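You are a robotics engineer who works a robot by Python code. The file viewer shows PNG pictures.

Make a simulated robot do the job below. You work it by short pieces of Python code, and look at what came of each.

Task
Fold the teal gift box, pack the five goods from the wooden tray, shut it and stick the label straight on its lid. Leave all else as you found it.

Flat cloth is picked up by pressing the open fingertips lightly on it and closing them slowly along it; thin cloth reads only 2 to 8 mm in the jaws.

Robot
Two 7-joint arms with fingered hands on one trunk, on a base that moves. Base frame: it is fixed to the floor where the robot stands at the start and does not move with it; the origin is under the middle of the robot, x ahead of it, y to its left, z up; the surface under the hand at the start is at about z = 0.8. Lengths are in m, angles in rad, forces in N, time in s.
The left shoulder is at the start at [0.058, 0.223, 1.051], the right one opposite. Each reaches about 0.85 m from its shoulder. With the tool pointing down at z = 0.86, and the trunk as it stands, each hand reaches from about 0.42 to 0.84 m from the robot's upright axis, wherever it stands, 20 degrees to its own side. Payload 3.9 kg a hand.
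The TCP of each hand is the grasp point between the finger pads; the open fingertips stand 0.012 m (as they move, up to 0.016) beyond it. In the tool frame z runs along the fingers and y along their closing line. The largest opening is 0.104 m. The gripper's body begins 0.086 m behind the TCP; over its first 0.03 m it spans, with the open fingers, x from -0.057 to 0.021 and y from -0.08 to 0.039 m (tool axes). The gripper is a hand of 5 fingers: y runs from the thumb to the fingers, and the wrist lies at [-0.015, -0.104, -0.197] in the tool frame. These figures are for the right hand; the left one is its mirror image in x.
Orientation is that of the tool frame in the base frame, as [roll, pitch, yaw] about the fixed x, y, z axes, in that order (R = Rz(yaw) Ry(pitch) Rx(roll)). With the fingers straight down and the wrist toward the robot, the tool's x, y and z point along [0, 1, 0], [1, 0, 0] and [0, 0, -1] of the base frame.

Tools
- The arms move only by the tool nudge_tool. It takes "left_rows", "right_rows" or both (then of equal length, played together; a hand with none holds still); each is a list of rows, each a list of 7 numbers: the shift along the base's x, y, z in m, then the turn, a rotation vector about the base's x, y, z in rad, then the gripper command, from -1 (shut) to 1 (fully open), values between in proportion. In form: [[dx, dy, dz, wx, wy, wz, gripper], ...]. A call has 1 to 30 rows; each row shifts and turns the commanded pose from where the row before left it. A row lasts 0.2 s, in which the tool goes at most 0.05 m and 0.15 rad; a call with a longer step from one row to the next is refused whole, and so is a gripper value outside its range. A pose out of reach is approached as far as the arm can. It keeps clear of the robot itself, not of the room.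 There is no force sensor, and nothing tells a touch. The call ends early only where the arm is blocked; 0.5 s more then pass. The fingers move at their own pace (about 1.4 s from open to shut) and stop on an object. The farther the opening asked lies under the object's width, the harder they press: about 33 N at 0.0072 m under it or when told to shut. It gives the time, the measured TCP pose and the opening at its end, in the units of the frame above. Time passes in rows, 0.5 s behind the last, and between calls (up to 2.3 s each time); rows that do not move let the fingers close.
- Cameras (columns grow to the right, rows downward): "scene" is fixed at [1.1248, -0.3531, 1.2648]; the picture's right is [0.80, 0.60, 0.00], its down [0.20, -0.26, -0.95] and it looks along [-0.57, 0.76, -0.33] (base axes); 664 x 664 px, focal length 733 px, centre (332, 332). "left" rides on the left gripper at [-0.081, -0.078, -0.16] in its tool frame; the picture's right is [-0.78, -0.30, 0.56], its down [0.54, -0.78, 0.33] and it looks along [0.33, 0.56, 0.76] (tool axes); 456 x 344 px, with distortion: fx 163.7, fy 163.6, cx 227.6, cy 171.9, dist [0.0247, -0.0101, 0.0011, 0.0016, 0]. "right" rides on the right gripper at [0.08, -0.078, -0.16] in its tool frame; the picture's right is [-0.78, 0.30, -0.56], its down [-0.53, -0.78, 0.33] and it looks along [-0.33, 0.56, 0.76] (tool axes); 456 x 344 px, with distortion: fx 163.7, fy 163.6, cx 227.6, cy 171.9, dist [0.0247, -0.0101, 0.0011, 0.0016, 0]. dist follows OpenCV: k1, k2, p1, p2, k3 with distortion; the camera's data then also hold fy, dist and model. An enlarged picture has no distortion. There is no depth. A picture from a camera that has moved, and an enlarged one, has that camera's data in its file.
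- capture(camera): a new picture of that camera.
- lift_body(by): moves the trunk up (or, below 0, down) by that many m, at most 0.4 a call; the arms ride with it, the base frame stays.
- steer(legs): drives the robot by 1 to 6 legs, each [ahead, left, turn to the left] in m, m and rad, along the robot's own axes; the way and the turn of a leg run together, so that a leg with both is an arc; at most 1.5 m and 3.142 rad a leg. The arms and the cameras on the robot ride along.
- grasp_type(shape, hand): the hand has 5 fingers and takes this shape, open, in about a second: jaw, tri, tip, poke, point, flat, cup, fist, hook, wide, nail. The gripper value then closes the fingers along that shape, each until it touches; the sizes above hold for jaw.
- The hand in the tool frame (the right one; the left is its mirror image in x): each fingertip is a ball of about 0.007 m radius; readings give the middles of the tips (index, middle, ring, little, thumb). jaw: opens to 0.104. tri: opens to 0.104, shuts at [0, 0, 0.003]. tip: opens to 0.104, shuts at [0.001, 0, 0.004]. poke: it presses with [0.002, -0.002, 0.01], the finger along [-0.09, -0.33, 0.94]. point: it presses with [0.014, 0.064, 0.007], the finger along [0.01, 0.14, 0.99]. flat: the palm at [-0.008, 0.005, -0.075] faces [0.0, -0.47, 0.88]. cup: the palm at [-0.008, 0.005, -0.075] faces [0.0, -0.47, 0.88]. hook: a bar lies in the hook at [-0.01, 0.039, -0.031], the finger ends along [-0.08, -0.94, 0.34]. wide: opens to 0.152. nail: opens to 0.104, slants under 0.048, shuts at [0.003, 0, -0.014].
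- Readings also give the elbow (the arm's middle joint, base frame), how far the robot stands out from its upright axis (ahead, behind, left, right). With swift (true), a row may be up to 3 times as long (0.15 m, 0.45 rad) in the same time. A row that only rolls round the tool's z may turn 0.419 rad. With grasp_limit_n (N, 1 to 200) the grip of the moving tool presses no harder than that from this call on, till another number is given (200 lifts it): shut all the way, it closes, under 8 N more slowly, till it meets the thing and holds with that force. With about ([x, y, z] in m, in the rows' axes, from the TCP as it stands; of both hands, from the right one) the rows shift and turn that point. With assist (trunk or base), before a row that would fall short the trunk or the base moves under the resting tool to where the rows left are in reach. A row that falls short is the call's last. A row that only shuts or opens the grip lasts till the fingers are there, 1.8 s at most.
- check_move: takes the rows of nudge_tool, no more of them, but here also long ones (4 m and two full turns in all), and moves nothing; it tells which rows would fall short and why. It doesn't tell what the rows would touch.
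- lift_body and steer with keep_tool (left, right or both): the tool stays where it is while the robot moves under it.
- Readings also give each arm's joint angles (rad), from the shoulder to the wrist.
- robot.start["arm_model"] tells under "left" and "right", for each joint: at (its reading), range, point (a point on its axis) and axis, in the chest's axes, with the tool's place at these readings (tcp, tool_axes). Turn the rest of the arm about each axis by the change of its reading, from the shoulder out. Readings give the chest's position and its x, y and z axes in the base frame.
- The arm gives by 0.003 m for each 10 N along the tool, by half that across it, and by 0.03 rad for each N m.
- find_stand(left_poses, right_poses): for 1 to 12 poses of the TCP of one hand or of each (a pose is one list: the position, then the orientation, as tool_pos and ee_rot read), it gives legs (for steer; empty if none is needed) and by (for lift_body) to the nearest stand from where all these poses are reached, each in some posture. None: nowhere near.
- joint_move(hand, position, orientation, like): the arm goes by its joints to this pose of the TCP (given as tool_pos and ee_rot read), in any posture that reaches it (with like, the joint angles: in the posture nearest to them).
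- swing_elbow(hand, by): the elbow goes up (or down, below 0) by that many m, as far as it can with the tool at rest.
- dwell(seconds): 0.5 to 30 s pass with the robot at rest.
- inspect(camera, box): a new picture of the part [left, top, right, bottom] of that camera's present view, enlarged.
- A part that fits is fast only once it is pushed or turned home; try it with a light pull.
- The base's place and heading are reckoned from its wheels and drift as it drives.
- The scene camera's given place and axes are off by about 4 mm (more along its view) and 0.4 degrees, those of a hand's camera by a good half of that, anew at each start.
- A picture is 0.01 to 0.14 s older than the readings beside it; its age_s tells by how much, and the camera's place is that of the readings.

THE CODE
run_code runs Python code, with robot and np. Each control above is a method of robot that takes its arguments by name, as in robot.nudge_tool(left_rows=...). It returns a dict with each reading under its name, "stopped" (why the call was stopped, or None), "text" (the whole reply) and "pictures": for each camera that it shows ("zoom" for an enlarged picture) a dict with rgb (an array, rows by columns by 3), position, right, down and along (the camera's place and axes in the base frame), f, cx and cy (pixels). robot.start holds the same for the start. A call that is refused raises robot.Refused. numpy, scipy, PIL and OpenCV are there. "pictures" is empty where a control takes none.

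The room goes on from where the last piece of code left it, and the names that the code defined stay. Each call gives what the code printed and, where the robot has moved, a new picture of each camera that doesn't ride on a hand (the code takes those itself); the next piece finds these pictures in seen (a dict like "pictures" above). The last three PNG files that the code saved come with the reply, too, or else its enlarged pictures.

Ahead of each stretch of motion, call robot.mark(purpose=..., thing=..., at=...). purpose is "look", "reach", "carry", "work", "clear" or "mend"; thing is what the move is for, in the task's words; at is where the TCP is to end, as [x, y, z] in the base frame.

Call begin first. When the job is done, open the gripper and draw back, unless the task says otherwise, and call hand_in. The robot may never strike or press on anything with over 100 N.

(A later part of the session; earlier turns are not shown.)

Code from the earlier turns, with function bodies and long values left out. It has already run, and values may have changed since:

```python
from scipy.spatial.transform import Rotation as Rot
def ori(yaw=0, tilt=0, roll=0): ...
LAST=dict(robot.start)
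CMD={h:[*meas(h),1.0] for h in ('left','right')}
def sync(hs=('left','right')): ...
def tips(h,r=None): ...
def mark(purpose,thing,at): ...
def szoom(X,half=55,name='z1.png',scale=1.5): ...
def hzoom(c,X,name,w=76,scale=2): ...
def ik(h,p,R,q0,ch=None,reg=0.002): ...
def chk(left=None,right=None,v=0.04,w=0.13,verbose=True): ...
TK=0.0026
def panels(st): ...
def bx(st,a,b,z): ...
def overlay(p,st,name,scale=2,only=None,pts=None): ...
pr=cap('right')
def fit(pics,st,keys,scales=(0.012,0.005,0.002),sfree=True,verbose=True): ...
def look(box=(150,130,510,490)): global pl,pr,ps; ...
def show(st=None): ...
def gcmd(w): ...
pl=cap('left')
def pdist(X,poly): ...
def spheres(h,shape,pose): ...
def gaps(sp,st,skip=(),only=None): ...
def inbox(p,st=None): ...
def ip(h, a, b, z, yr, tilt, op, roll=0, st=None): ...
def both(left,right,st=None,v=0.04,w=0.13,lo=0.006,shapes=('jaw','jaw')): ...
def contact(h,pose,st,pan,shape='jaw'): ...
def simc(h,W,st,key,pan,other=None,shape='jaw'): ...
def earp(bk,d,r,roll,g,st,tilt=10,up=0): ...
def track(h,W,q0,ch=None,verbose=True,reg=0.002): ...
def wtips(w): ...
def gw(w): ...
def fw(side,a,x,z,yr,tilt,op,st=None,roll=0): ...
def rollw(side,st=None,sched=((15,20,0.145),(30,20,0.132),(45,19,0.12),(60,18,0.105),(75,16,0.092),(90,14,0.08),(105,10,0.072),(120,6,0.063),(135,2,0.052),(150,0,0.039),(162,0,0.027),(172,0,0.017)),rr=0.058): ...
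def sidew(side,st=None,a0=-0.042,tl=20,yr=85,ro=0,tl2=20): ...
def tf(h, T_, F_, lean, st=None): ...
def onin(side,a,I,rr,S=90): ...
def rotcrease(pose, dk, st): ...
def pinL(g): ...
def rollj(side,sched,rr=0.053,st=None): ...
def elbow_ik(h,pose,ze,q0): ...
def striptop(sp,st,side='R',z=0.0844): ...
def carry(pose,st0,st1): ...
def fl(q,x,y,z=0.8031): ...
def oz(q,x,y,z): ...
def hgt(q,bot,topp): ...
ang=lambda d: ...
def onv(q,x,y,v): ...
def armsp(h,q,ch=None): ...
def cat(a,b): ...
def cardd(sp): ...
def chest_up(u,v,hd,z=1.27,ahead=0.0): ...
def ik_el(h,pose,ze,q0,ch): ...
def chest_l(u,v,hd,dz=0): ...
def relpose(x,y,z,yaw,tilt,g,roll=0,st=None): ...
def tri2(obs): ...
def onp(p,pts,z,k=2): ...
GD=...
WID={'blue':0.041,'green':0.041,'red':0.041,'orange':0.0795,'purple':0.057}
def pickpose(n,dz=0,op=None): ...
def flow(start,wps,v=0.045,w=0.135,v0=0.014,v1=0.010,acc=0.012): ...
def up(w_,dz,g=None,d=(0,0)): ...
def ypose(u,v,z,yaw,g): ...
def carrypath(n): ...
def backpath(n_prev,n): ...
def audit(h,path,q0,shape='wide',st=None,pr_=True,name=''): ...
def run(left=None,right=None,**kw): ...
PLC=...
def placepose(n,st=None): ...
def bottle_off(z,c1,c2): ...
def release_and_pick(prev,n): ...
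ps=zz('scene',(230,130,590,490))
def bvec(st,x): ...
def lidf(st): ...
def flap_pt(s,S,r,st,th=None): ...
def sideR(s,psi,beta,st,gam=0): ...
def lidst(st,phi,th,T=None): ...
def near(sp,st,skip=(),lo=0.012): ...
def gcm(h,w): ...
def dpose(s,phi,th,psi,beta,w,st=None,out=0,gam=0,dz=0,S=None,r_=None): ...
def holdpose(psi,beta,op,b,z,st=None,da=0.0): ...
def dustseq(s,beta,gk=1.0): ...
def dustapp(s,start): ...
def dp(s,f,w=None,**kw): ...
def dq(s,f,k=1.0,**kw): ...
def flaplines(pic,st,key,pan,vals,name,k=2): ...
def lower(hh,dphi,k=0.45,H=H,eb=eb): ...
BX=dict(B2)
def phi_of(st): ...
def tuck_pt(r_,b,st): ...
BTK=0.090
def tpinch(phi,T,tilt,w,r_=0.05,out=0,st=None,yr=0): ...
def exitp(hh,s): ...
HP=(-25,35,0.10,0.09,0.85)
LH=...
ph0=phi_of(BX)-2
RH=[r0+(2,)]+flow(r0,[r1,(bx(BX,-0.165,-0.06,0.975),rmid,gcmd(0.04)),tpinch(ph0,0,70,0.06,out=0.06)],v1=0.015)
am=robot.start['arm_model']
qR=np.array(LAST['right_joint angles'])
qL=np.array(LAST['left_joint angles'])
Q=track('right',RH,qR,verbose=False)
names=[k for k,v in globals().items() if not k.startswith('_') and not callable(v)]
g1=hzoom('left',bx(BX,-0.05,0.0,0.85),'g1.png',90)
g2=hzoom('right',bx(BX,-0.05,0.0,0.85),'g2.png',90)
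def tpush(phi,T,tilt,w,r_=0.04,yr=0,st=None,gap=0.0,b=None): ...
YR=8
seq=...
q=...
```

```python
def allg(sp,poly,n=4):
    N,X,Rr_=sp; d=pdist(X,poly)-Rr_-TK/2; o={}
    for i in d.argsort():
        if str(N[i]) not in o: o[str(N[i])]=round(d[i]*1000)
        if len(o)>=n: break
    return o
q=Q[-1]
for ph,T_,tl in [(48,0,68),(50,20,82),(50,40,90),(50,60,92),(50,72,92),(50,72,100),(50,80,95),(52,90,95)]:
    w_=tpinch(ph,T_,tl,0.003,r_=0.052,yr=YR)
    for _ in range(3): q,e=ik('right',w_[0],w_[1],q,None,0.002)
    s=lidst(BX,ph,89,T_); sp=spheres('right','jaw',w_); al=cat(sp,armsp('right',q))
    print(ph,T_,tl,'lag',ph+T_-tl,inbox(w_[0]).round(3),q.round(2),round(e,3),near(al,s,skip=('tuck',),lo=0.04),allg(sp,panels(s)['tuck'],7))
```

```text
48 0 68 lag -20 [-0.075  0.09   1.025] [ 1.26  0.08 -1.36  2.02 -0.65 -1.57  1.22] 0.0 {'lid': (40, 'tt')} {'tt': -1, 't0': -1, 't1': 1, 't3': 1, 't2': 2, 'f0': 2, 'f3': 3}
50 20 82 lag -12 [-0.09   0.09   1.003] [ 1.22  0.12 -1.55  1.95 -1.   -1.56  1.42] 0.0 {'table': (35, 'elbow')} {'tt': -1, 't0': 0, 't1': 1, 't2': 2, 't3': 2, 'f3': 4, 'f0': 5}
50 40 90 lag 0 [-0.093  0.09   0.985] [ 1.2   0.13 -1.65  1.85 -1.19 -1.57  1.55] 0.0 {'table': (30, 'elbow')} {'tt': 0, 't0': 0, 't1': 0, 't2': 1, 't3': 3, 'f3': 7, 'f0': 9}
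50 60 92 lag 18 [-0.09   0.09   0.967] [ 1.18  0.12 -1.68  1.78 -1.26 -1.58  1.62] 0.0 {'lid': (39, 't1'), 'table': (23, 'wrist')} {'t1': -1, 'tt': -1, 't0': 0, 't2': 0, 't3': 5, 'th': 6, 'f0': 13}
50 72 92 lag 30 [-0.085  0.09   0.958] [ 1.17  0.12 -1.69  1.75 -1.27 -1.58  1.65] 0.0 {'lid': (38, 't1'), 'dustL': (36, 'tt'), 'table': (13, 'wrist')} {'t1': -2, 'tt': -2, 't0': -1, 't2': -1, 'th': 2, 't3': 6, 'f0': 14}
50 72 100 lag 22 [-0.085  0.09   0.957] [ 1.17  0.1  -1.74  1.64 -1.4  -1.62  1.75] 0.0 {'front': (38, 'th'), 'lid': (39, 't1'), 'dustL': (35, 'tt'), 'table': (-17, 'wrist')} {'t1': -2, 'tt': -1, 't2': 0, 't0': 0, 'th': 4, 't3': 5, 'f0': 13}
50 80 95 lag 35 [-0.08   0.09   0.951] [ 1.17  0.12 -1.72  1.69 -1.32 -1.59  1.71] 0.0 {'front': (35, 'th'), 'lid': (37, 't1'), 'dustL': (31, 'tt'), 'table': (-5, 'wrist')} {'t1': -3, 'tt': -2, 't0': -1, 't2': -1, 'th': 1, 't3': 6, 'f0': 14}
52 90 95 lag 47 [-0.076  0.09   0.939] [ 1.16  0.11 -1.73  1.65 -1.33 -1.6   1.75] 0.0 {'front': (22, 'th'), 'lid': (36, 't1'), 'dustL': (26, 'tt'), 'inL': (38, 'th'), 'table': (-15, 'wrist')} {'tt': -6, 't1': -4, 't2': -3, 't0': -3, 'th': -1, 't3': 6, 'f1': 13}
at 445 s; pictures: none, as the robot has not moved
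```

```python
end=tpinch(ph0,0,68,0.06,r_=0.052,out=0.06,yr=YR); e0=RH[-1]
dR=Rot.from_matrix(end[1]@e0[1].T).as_rotvec(); dP=end[0]-e0[0]; n=len(RH)
RH2=[]
for i,w_ in enumerate(RH):
    f=np.clip((i-3)/(n-4),0,1); f=f*f*(3-2*f)
    RH2.append((w_[0]+f*dP,Rot.from_rotvec(f*dR).as_matrix()@w_[1],w_[2])+tuple(w_[3:]))
audit('right',RH2,qR,'jaw',name='R'); audit('left',LH,qL,'wide',name='L')
if chk(LH,RH2,0.049,0.148):
    mark('reach','tuck flap of the teal gift box',end[0])
    run(LH,RH2)
    look((200,130,560,490)); 
    BX2=fit([pl,pr,ps],BX,['u','v','yaw','Lid','T'],sfree=False); show(BX2); print(phi_of(BX2))
```

```text
R 14 rows err 0.002 dq 0.30 [ 1.36  0.05 -1.45  2.19 -0.62 -1.82  1.18] elb [0.38 0.32 0.94] {'earFR': (14, 't2'), 'dustR': (3, 't0'), 'outR': (11, 't2')}
L 16 rows err 0.000 dq 0.77 [ 1.46  0.6  -1.22  0.75  2.34 -1.17 -0.22] elb [0.37 0.93 0.99] {'earFL': (13, 't2'), 'dustL': (2, 't0'), 'outL': (10, 't2')}
17 rows; every row is in reach
t 449.4 stopped: None
left pos [0.6855 0.708  0.8734] err mm [0.3 4.4 0.2] rot err [-0.005  0.     0.006] w 0.1039 elbow [0.36 0.94 0.98] q [ 1.44  0.62 -1.14  0.79  2.28 -1.17 -0.18]
right pos [0.4778 0.623  1.0468] err mm [-2.  -1.4  3.1] rot err [-0.003 -0.001  0.004] w 0.0587 elbow [0.35 0.33 0.87] q [ 1.14  0.01 -1.3   2.22 -0.75 -1.68  0.97]
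{'u': 0.6106, 'v': 0.5409, 'yaw': -0.9, 'Lid': 30.4, 'T': 1.2} inliers [0.94, 0.42, 0.79] scene off [-0.1 -0.  -0. ]
27.675327471787504
at 449 s; pictures: scene, z1.png, z2.png, z3.png
```

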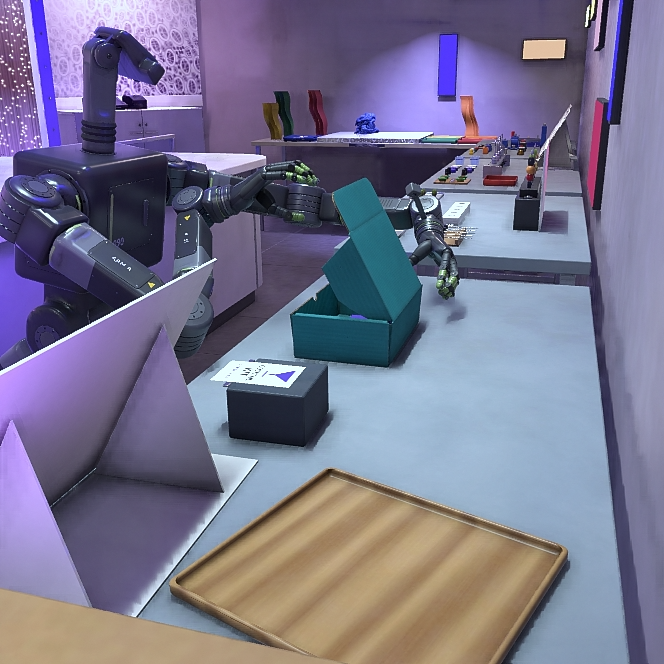

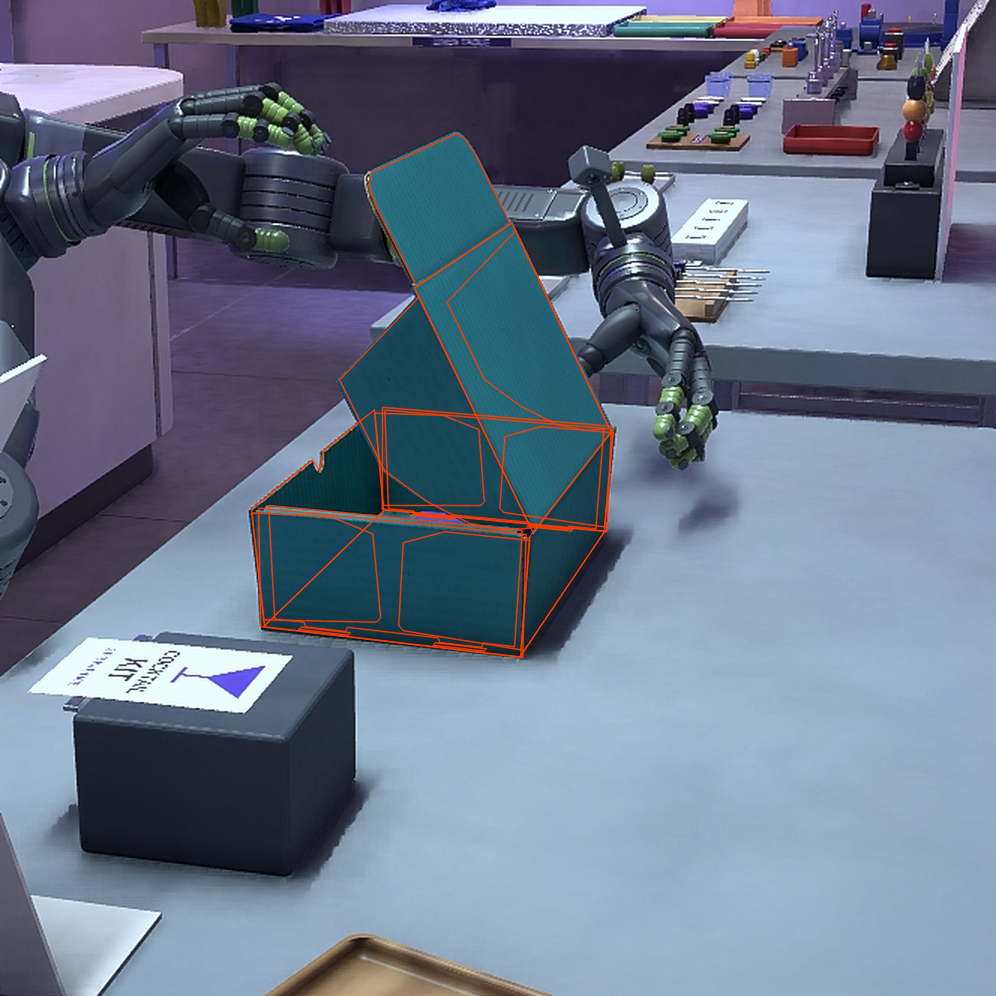

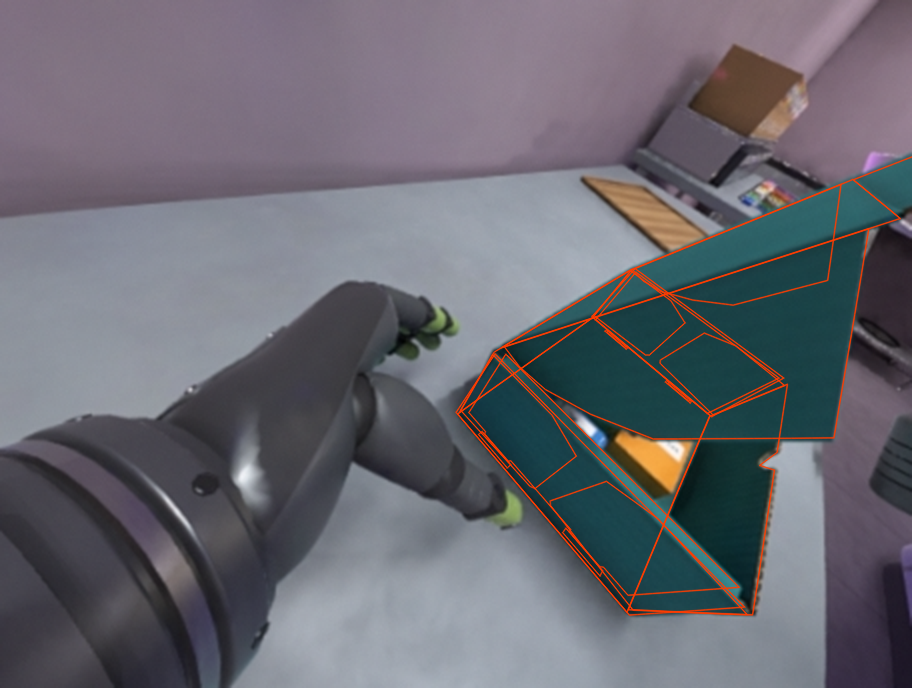

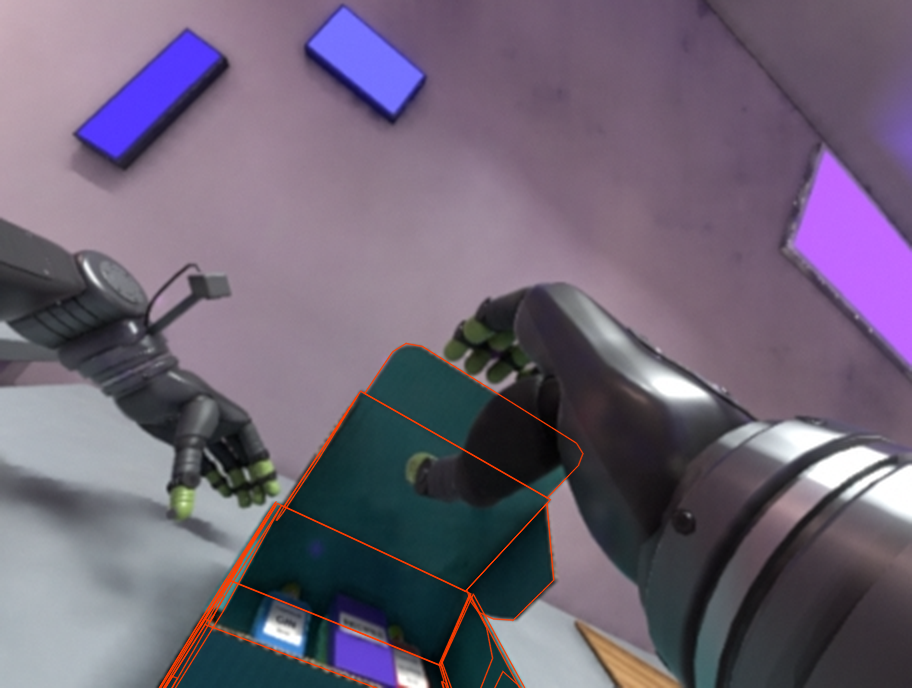

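```python
BX=fit([pl,pr,ps],BX2,['u','v','yaw','Lid','T','Bk','F'],scales=(0.004,0.002),sfree=False); ph0=phi_of(BX); print(ph0)
sync(); qR=np.array(LAST['right_joint angles']); qL=np.array(LAST['left_joint angles'])
hA=holdpose(*HP,da=0.010); hB=holdpose(*HP,da=0.0005)
print('left',inbox(CMD['left'][0]),inbox(hA[0]),inbox(hB[0]),CMD['left'][2],hB[2])
LH=flow(CMD['left'],[hA,hB],v=0.03,v1=0.004,acc=0.005)
audit('left',LH,qL,'wide',name='L'); print(near(spheres('left','wide',hB),BX,lo=0.03))
T0=BX['T']
pg=tpinch(ph0,T0,48,0.05,r_=0.052,yr=YR); pa=tpinch(ph0,T0,54,0.06,r_=0.075,out=0.022,yr=YR)
RH=flow(CMD['right'],[pa,pg],v=0.035,v1=0.008,acc=0.008)
q=audit('right',RH,qR,'jaw',name='R')
for w_ in RH: print(inbox(w_[0]).round(3),near(spheres('right','jaw',w_),BX,lo=0.03))
SEQ=[(ph0,T0,48),(33,18,66),(37,40,84),(40,60,95),(42,80,97)]
for ph,T_,tl in SEQ:
    w_=tpinch(ph,T_,tl,0.003,r_=0.052,yr=YR)
    for _ in range(3): q,e=ik('right',w_[0],w_[1],q,None,0.002)
    s=lidst(BX,ph,89,T_); sp=spheres('right','jaw',w_); al=cat(sp,armsp('right',q))
    print(round(ph),round(T_),tl,inbox(w_[0]).round(3),q.round(2),round(e,3),near(al,s,skip=('tuck',),lo=0.04))
```

```text
{'u': 0.6094, 'v': 0.5409, 'yaw': -0.9, 'Lid': 31.5, 'T': 1.1, 'Bk': 86.3, 'F': 87.0} inliers [0.95, 0.4, 0.79] scene off [-0.2 -0.  -0. ]
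27.76043745518043
left [0.0735 0.1683 0.8734] [0.0568 0.1202 0.8474] [0.0473 0.1202 0.8474] 0.3157894736842106 0.3157894736842106
L 5 rows err 0.000 dq 0.08 [ 1.35  0.66 -1.17  1.04  2.24 -0.99 -0.09] elb [0.35 0.95 0.96] {'back': (1, 't0'), 'lid': (5, 'f0'), 'earFL': (6, 'tt'), 'earBL': (2, 'f0'), 'dustL': (6, 'f0'), 'outL': (4, 'tt'), 'inL': (10, 'f0')}
{'base': (24, 't2'), 'back': (1, 't0'), 'lid': (5, 'f0'), 'dustL': (6, 'f0'), 'outL': (4, 'tt'), 'inL': (10, 'f0'), 'table': (15, 't3')}
R 7 rows err 0.000 dq 0.13 [ 1.29 -0.1  -0.91  1.84 -0.23 -1.56  0.82] elb [0.37 0.36 0.93] {}
[-0.123  0.081  1.06 ] {}
[-0.108  0.082  1.078] {}
[-0.083  0.084  1.097] {}
[-0.052  0.086  1.105] {}
[-0.03   0.088  1.097] {'tuck': (25, 'tt')}
[-0.02   0.089  1.082] {'tuck': (22, 'tt')}
[-0.014  0.09   1.072] {'tuck': (21, 't0')}
28 1 48 [-0.014  0.09   1.072] [ 1.29 -0.1  -0.91  1.84 -0.23 -1.56  0.82] 0.0 {'lid': (40, 'tt')}
33 18 66 [-0.043  0.09   1.051] [ 1.16  0.02 -1.14  1.97 -0.62 -1.42  1.03] 0.0 {'table': (26, 'elbow')}
37 40 84 [-0.063  0.09   1.023] [ 1.1   0.11 -1.37  1.91 -1.08 -1.35  1.36] 0.0 {'table': (16, 'elbow')}
40 60 95 [-0.07   0.09   0.996] [ 1.08  0.13 -1.5   1.77 -1.37 -1.39  1.6 ] 0.0 {'table': (15, 'elbow')}
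42 80 97 [-0.068  0.09   0.974] [ 1.06  0.13 -1.54  1.69 -1.44 -1.42  1.69] 0.0 {'lid': (38, 't1'), 'dustL': (30, 'tt'), 'table': (-3, 'wrist')}
at 449 s; pictures: none, as the robot has not moved
```

```python
RH=flow(CMD['right'],[pa,(pg[0],pg[1],gcmd(0.035))],v=0.035,v1=0.008,acc=0.008)+[(pg[0],pg[1],-1,1)]
mark('reach','tuck flap of the teal gift box',pg[0])
run(LH,RH,grasp_limit_n=14)
look((200,130,560,490)); BX2=fit([pl,pr,ps],BX,['u','v','yaw','Lid','T'],scales=(0.006,0.002),sfree=False); show(BX2); print(phi_of(BX2)); 
print(inbox(tips('left')).round(3)); print(inbox(tips('right')).round(3))
```

```text
t 453.6 stopped: None
left pos [0.6578 0.6597 0.8494] err mm [-0.8 -0.6  2. ] rot err [ 0.003  0.004 -0.001] w 0.1008 elbow [0.35 0.95 0.97] q [ 1.38  0.67 -1.22  1.06  2.27 -0.97 -0.08]
right pos [0.5982 0.6318 1.0709] err mm [ 1.8  1.  -1.4] rot err [-0.004  0.002 -0.002] w 0.0 elbow [0.39 0.33 0.97] q [ 1.44  0.   -1.05  1.84 -0.1  -1.6   1.  ]
{'u': 0.6082, 'v': 0.541, 'yaw': -0.5, 'Lid': 30.9, 'T': 15.3} inliers [0.86, 0.35, 0.51] scene off [-0.1  0.   0. ]
27.125185463154352
[[ 0.095  0.09   0.853]
 [ 0.099  0.098  0.838]
 [ 0.105  0.11   0.826]
 [ 0.114  0.132  0.824]
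 [-0.007  0.143  0.849]]
[[-0.006  0.097  1.073]
 [-0.006  0.082  1.073]
 [-0.006  0.065  1.074]
 [-0.012  0.048  1.083]
 [-0.016  0.09   1.063]]
at 454 s; pictures: scene, z1.png, z2.png, z3.png
```

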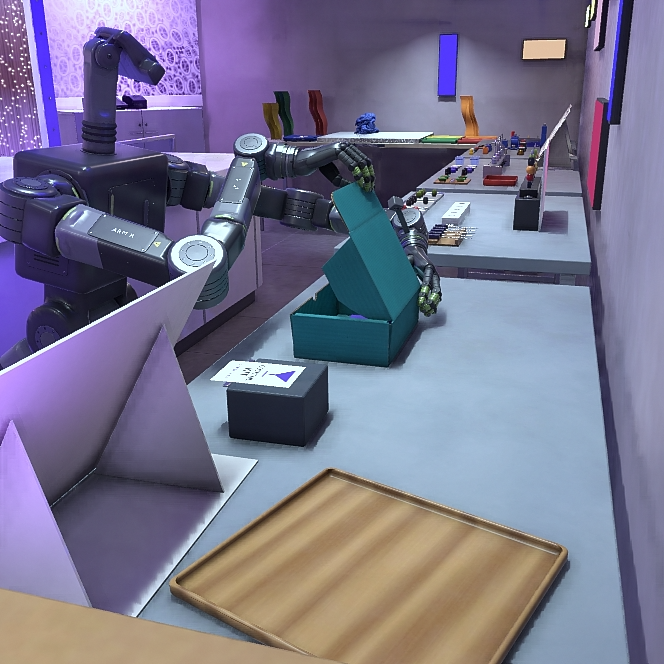

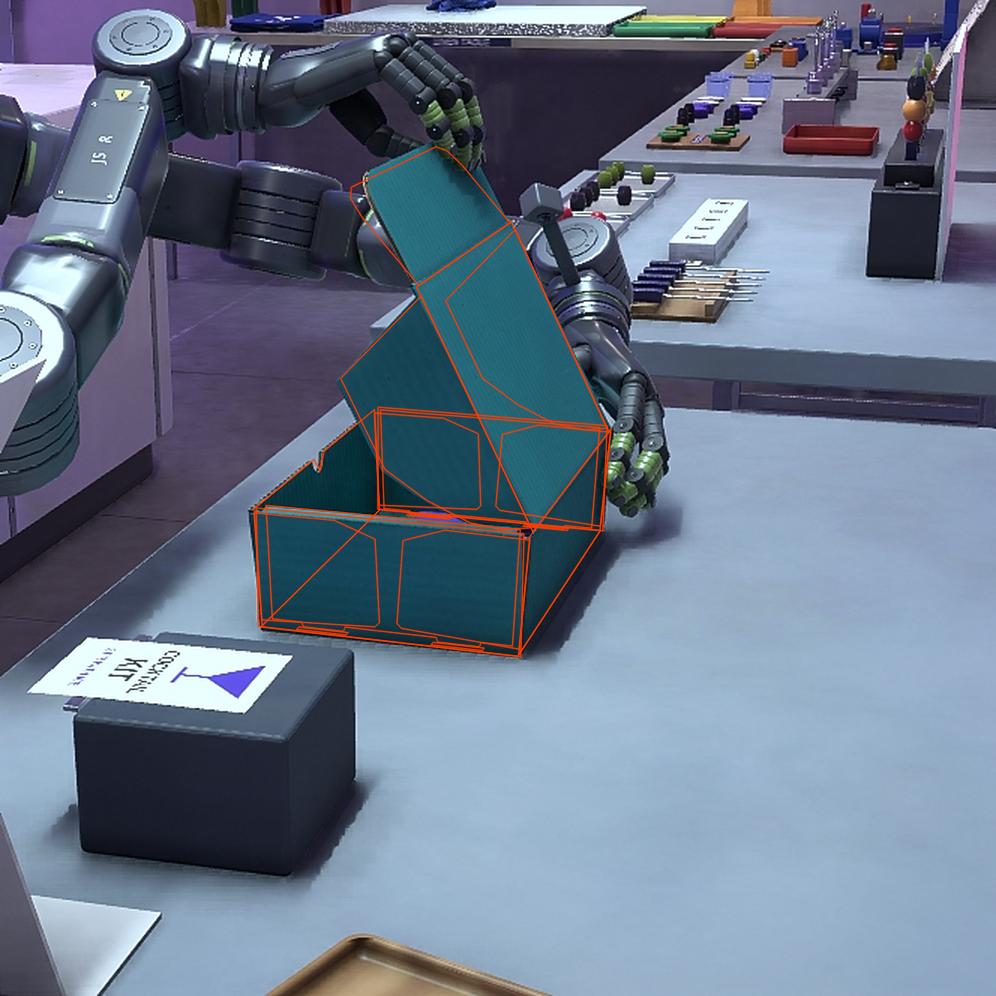

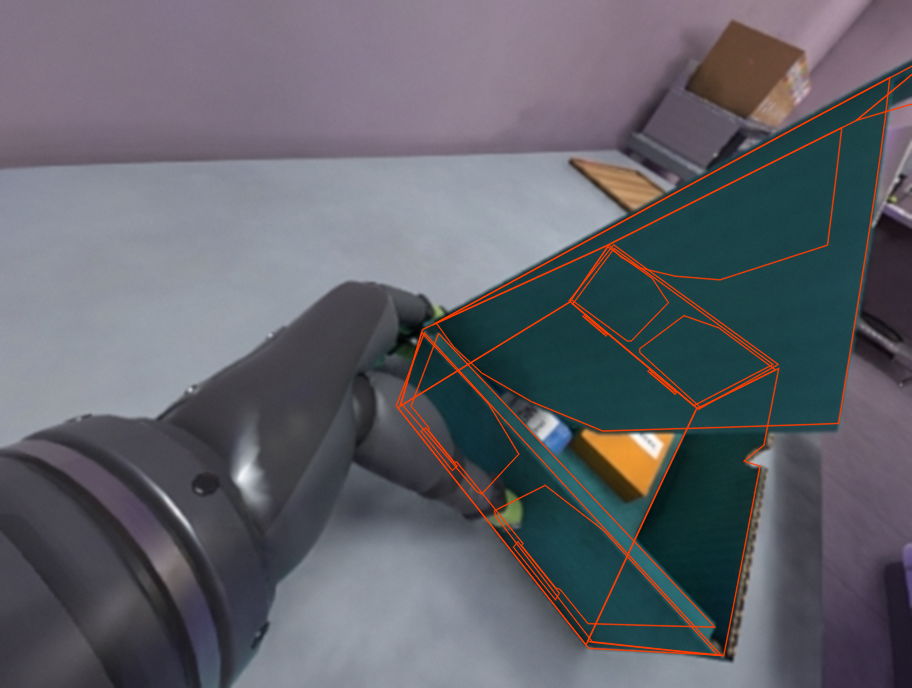

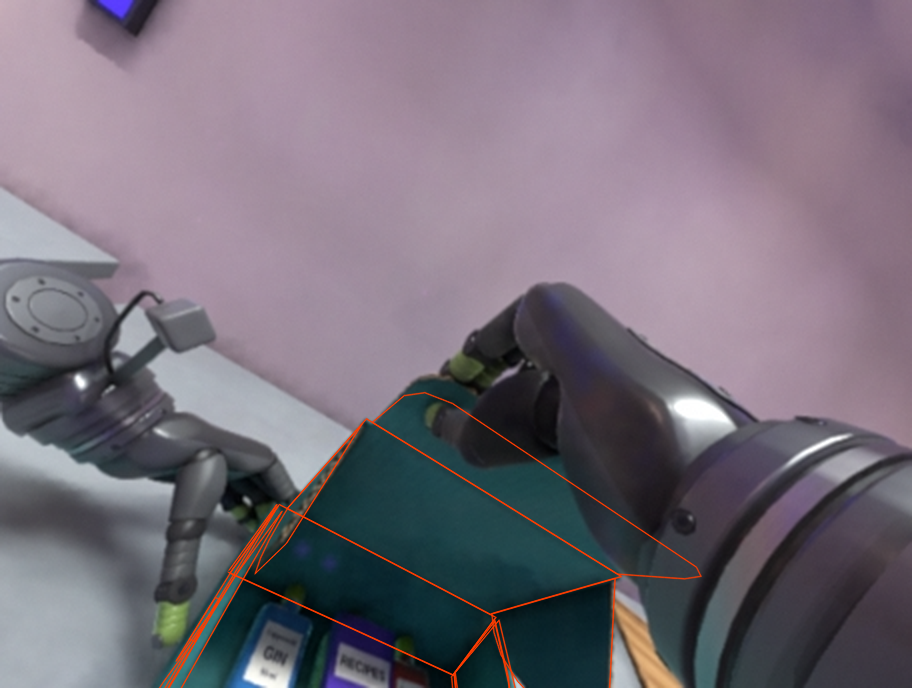

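```python
pt=szoom(tuck_pt(0.04,0,BX)[0],60,'g1.png')
s=lidst(BX,27.1,89,1); overlay(pt,s,'g2.png',1.5)
overlay(pr,s,'g3.png')
```

```text
at 454 s; pictures: g1.png, g2.png, g3.png
```

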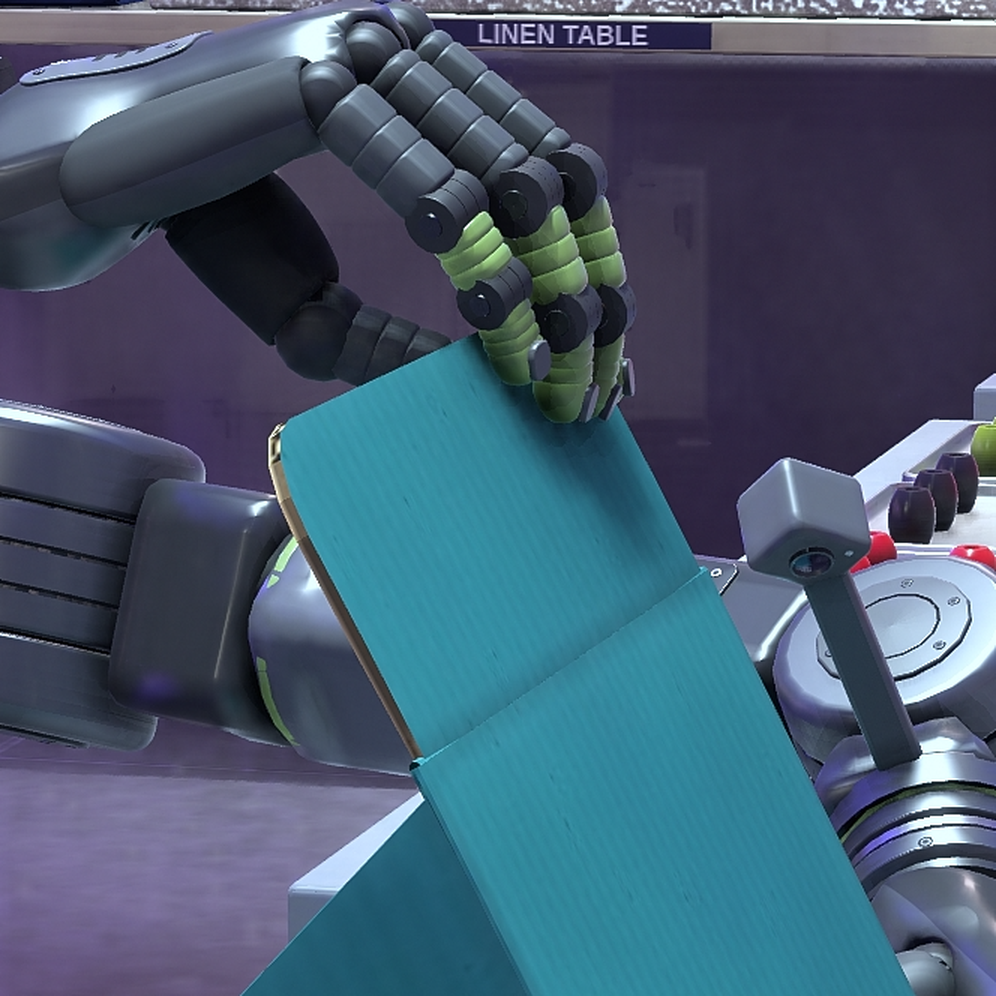

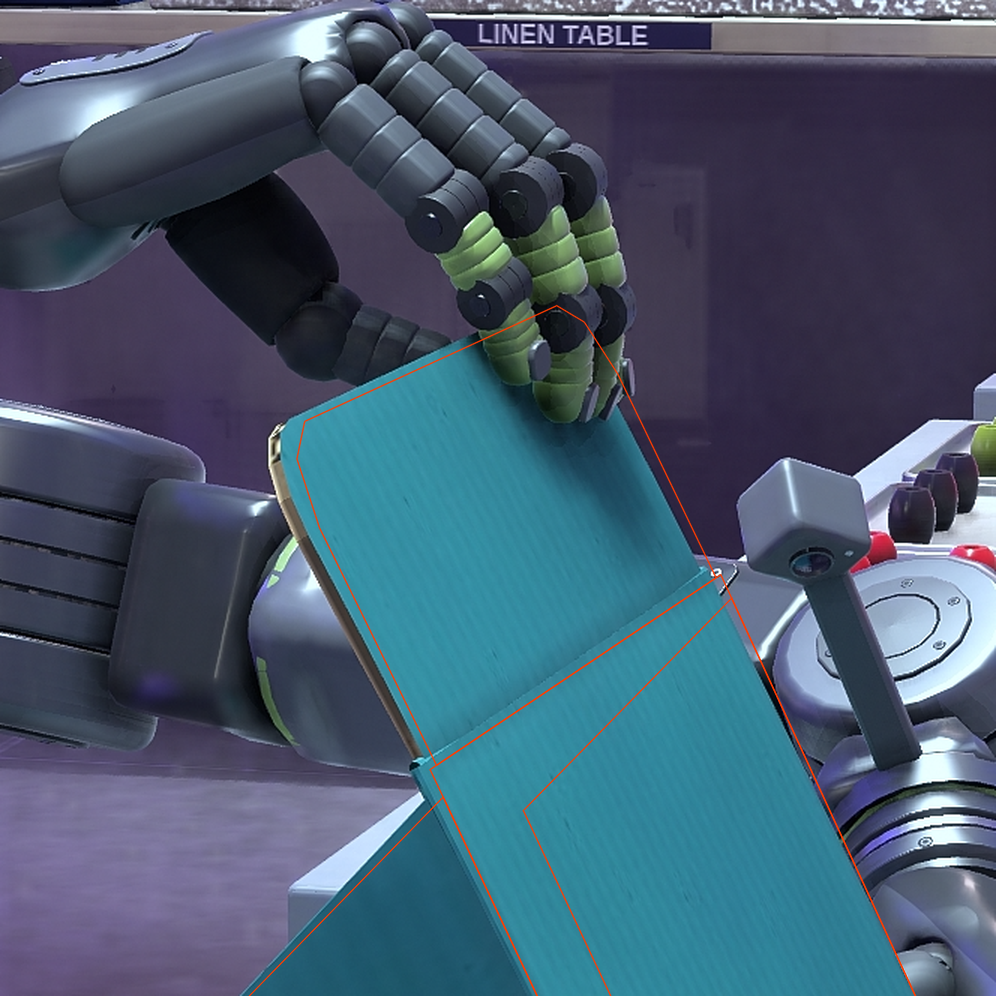

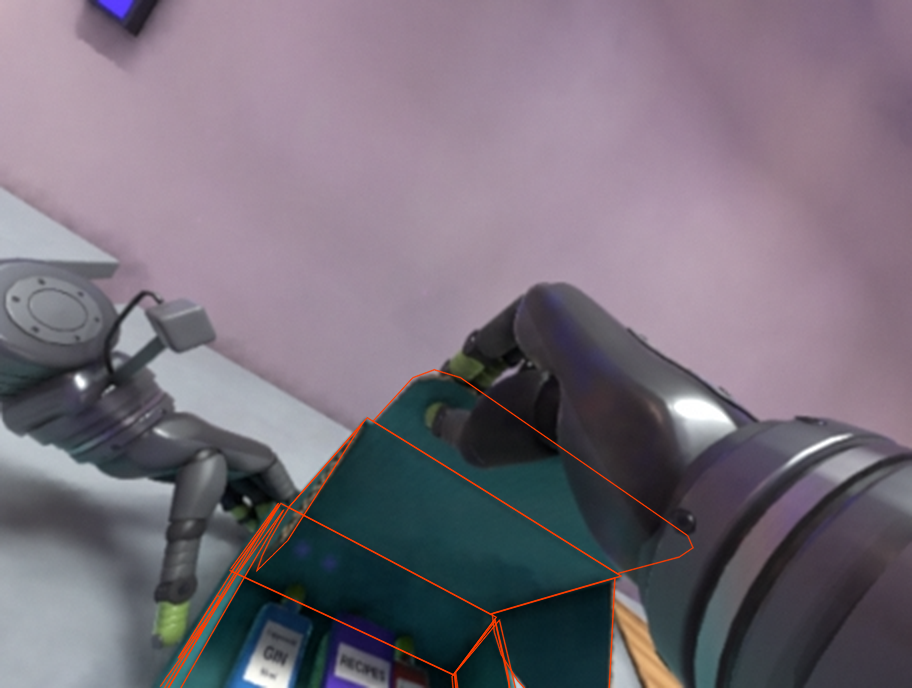

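```python
BX=lidst({**BX2,'F':85.5},27.8,89,1.5)
w0=tpinch(27.8,1.5,48,None,r_=0.052,yr=YR); dO=CMD['right'][0]-w0[0]; print(dO.round(4))
def tp(ph,T_,tl,f=0.5): w_=tpinch(ph,T_,tl,None,r_=0.051,yr=YR); return (w_[0]+f*dO,w_[1],-1)
RH=flow(CMD['right'],[tp(34,7,70,0.8),tp(38,21,84),tp(40,42,91)],v=0.02,w=0.10,v0=0.008,v1=0.008,acc=0.005)
qR=np.array(LAST['right_joint angles']); Q=track('right',RH,qR,verbose=False); print(len(RH),Q[-1].round(2),near(cat(spheres('right','jaw',RH[-1]),armsp('right',Q[-1])),lidst(BX,40,89,42),skip=('tuck',),lo=0.06))
mark('work','tuck flap of the teal gift box',RH[-1][0])
run(None,RH)
look((200,130,560,490)); s=lidst(BX,40,89,42); show(s); print(inbox(tips('right')).round(3))
```

```text
[ 0.0022 -0.      0.0003]
10 [ 1.21  0.14 -1.57  1.85 -1.17 -1.48  1.54] {'lid': (39, 'tt'), 'dustL': (47, 'tt'), 'table': (33, 'elbow')}
t 456.1 stopped: None
right pos [0.538  0.6338 1.0143] err mm [-2.5  2.6  1.9] rot err [-0.011 -0.004 -0.   ] w 0.0 elbow [0.35 0.29 0.89] q [ 1.19  0.14 -1.54  1.86 -1.19 -1.46  1.52]
[[-0.068  0.099  1.02 ]
 [-0.065  0.082  1.019]
 [-0.066  0.064  1.02 ]
 [-0.076  0.049  1.023]
 [-0.069  0.093  1.006]]
at 456 s; pictures: scene, z1.png, z2.png, z3.png
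```

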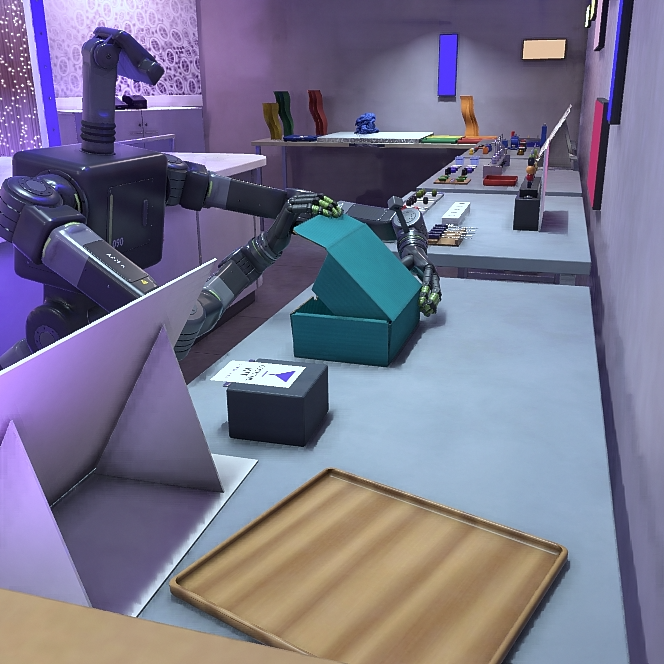

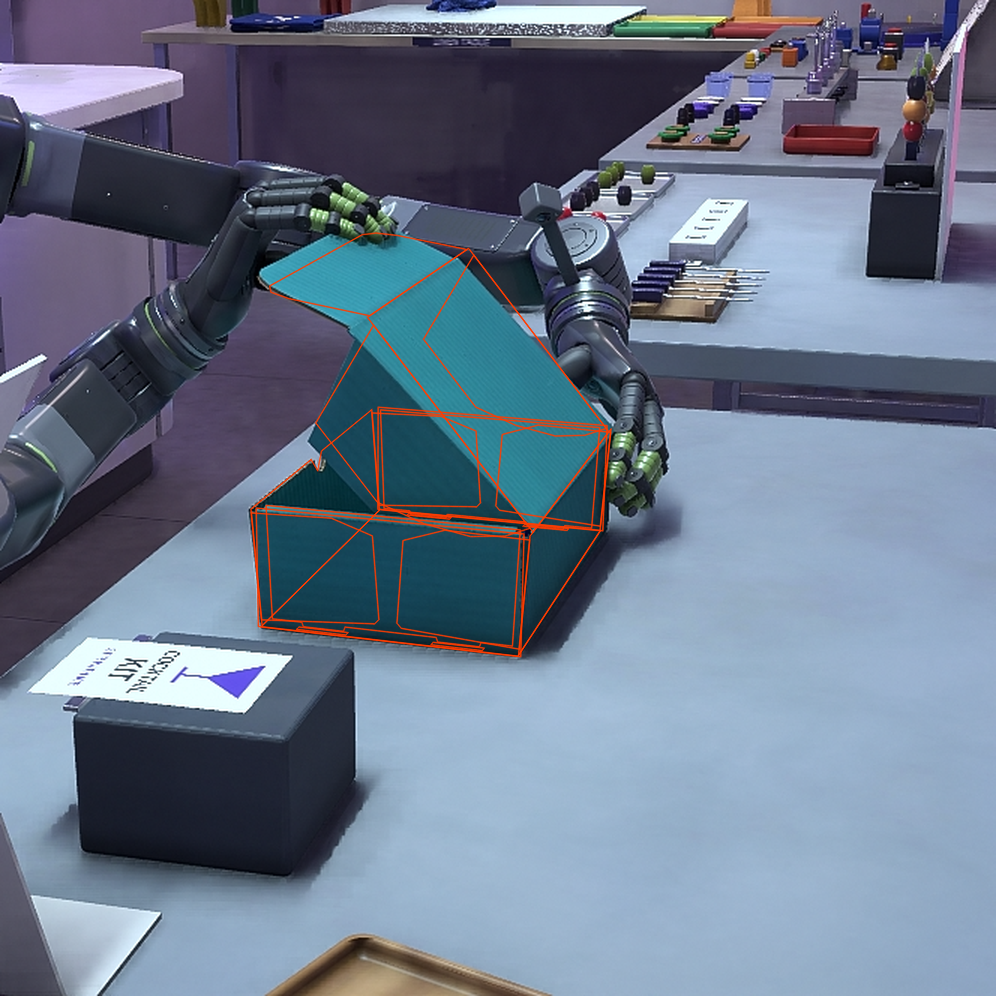

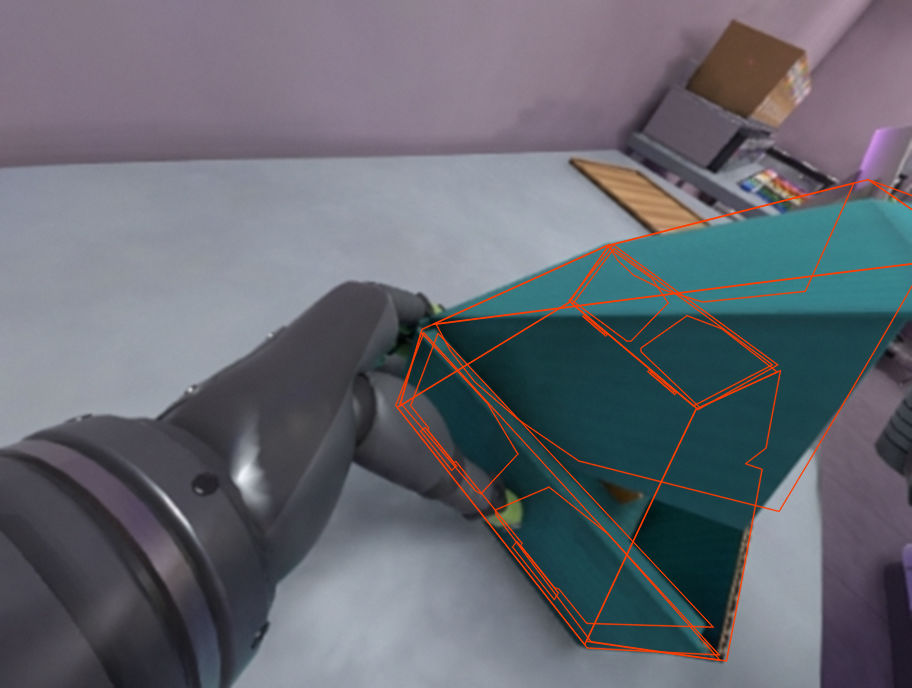

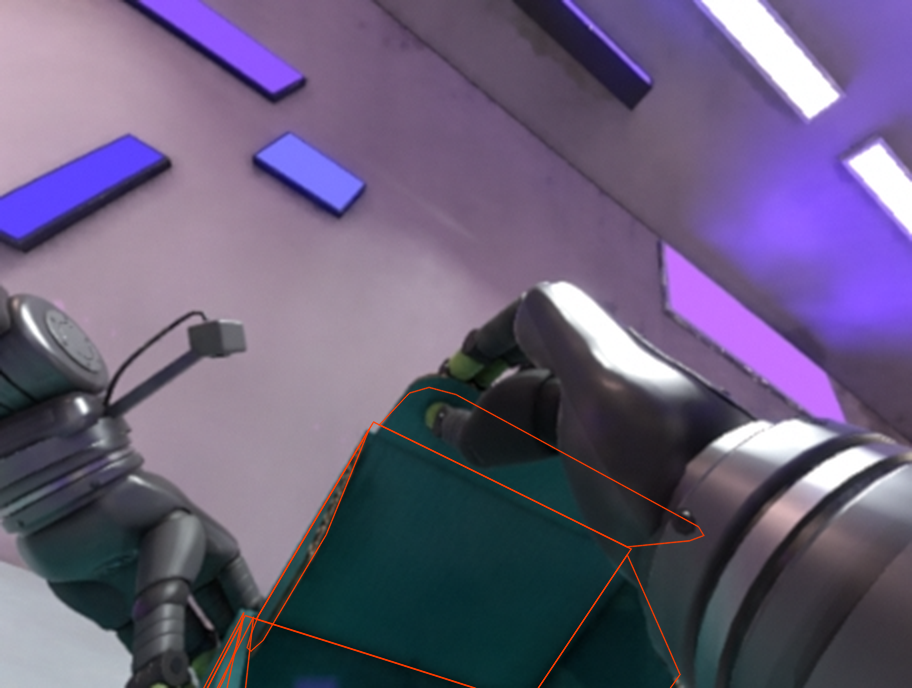

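```python
s=fit([pl,ps],lidst(BX,45,89,22),['u','v','yaw','Lid','T'],scales=(0.005,0.002),sfree=False); print(phi_of(s))
pt=szoom(tuck_pt(0.02,0,s)[0],70,'g0.png'); overlay(pt,s,'g1.png',1.5); overlay(pl,s,'g2.png'); overlay(pr,s,'g3.png')
def intuck(P,s):
    p0,n=tuck_pt(0,0,s); et=tuck_pt(1,0,s)[0]-p0; return np.c_[(P-p0)@et,(P-p0)@n].round(4)
print(intuck(tips('right'),s))
```

```text
{'u': 0.6097, 'v': 0.5428, 'yaw': -1.3, 'Lid': 48.1, 'T': 25.3} inliers [0.86, 0.59] scene off [-0.  0.  0.]
44.36577978678202
[[ 0.051   0.0058]
 [ 0.0476  0.0062]
 [ 0.0486  0.0068]
 [ 0.0588  0.0056]
 [ 0.0467 -0.0071]]
at 456 s; pictures: g1.png, g2.png, g3.png
```

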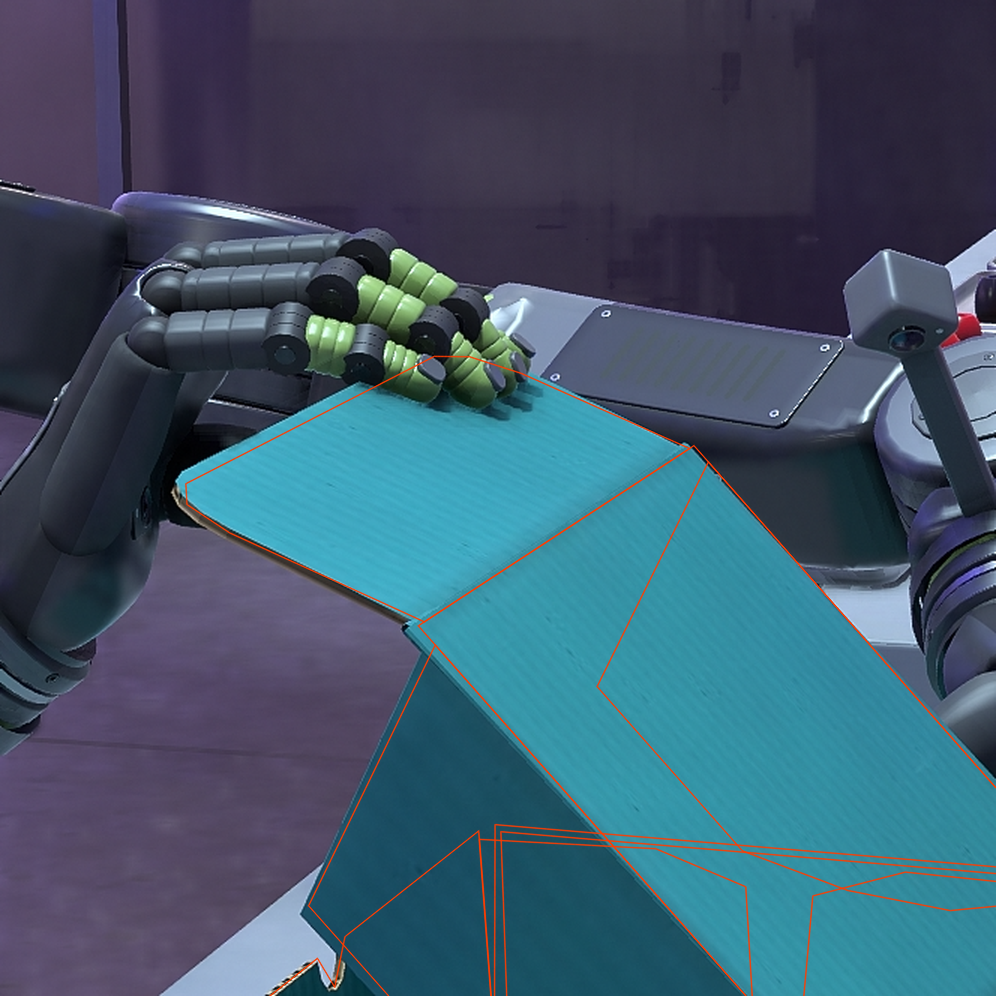

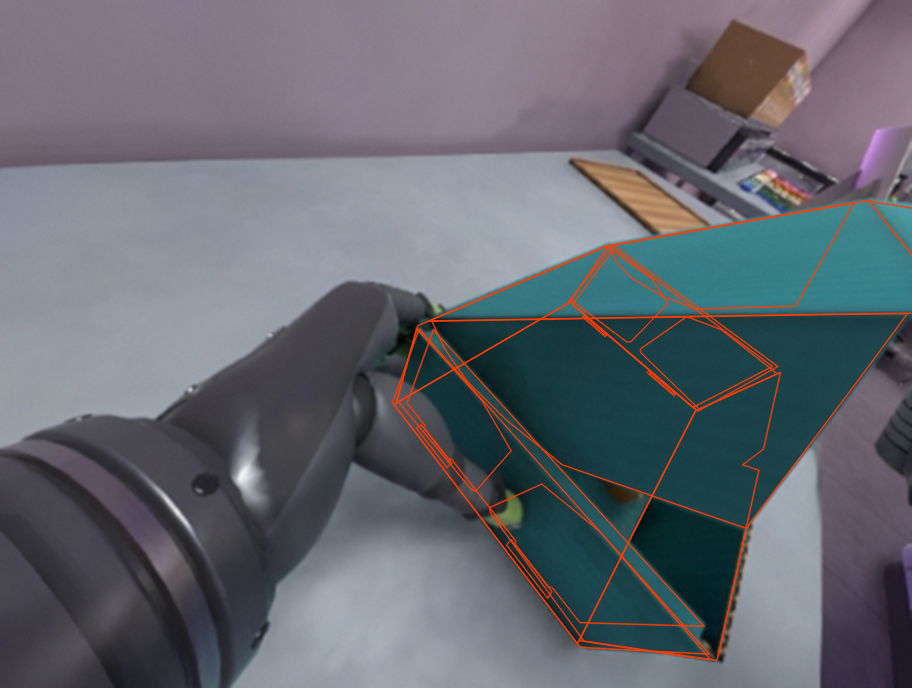

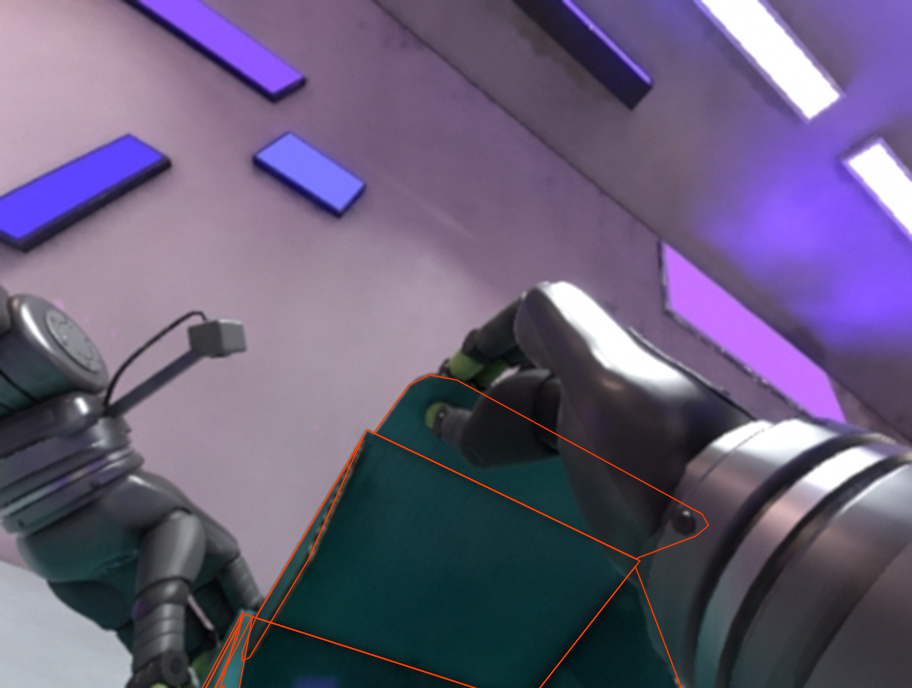

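```python
BX=lidst({**BX,'u':0.609,'v':0.542,'yaw':-0.9},44.4,89,25.3)
w0=tpinch(44.4,25.3,91,None,r_=0.049,yr=YR); dO=CMD['right'][0]-w0[0]; print(dO.round(4))
def tp(ph,T_,tl,f=1): w_=tpinch(ph,T_,tl,None,r_=0.049,yr=YR); return (w_[0]+f*dO*[1,1,0.5],w_[1],-1)
RH=flow(CMD['right'],[tp(42.5,45,95),tp(41.5,62,95),tp(42,78,92)],v=0.012,w=0.10,v0=0.005,v1=0.005,acc=0.004)
qR=np.array(LAST['right_joint angles']); Q=track('right',RH,qR,verbose=False)
g_=[gaps(cat(spheres('right','jaw',w_),armsp('right',q_)),lidst(BX,42,89,78))['table'] for w_,q_ in zip(RH,Q)]; print([(round(a*1000),str(b)) for a,b in g_])
if min(a for a,b in g_)>0.010:
    mark('work','tuck flap of the teal gift box',RH[-1][0])
    run(None,RH)
    look((200,130,560,490)); s=fit([pl,pr,ps],lidst(BX,44,89,70),['u','v','yaw','Lid','T'],sfree=False); print(phi_of(s)); show(s); print(intuck(tips('right'),s))
```

```text
[ 0.0045 -0.0015 -0.0013]
[(28, 'elbow'), (26, 'elbow'), (19, 'wrist'), (18, 'wrist'), (16, 'wrist')]
t 457.5 stopped: None
right pos [0.5452 0.6327 0.9831] err mm [-3.9  1.6  6.9] rot err [-0.001 -0.02   0.   ] w 0.0 elbow [0.34 0.29 0.88] q [ 1.16  0.13 -1.59  1.75 -1.28 -1.48  1.63]
{'u': 0.61, 'v': 0.5427, 'yaw': -1.1, 'Lid': 45.0, 'T': 71.5} inliers [0.85, 0.44, 0.56] scene off [-0.1  0.  -0. ]
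41.307024318384755
[[ 0.0467  0.0046]
 [ 0.0428  0.0058]
 [ 0.0446  0.0053]
 [ 0.0555  0.0066]
 [ 0.0513 -0.0091]]
at 458 s; pictures: scene, z1.png, z2.png, z3.png
```

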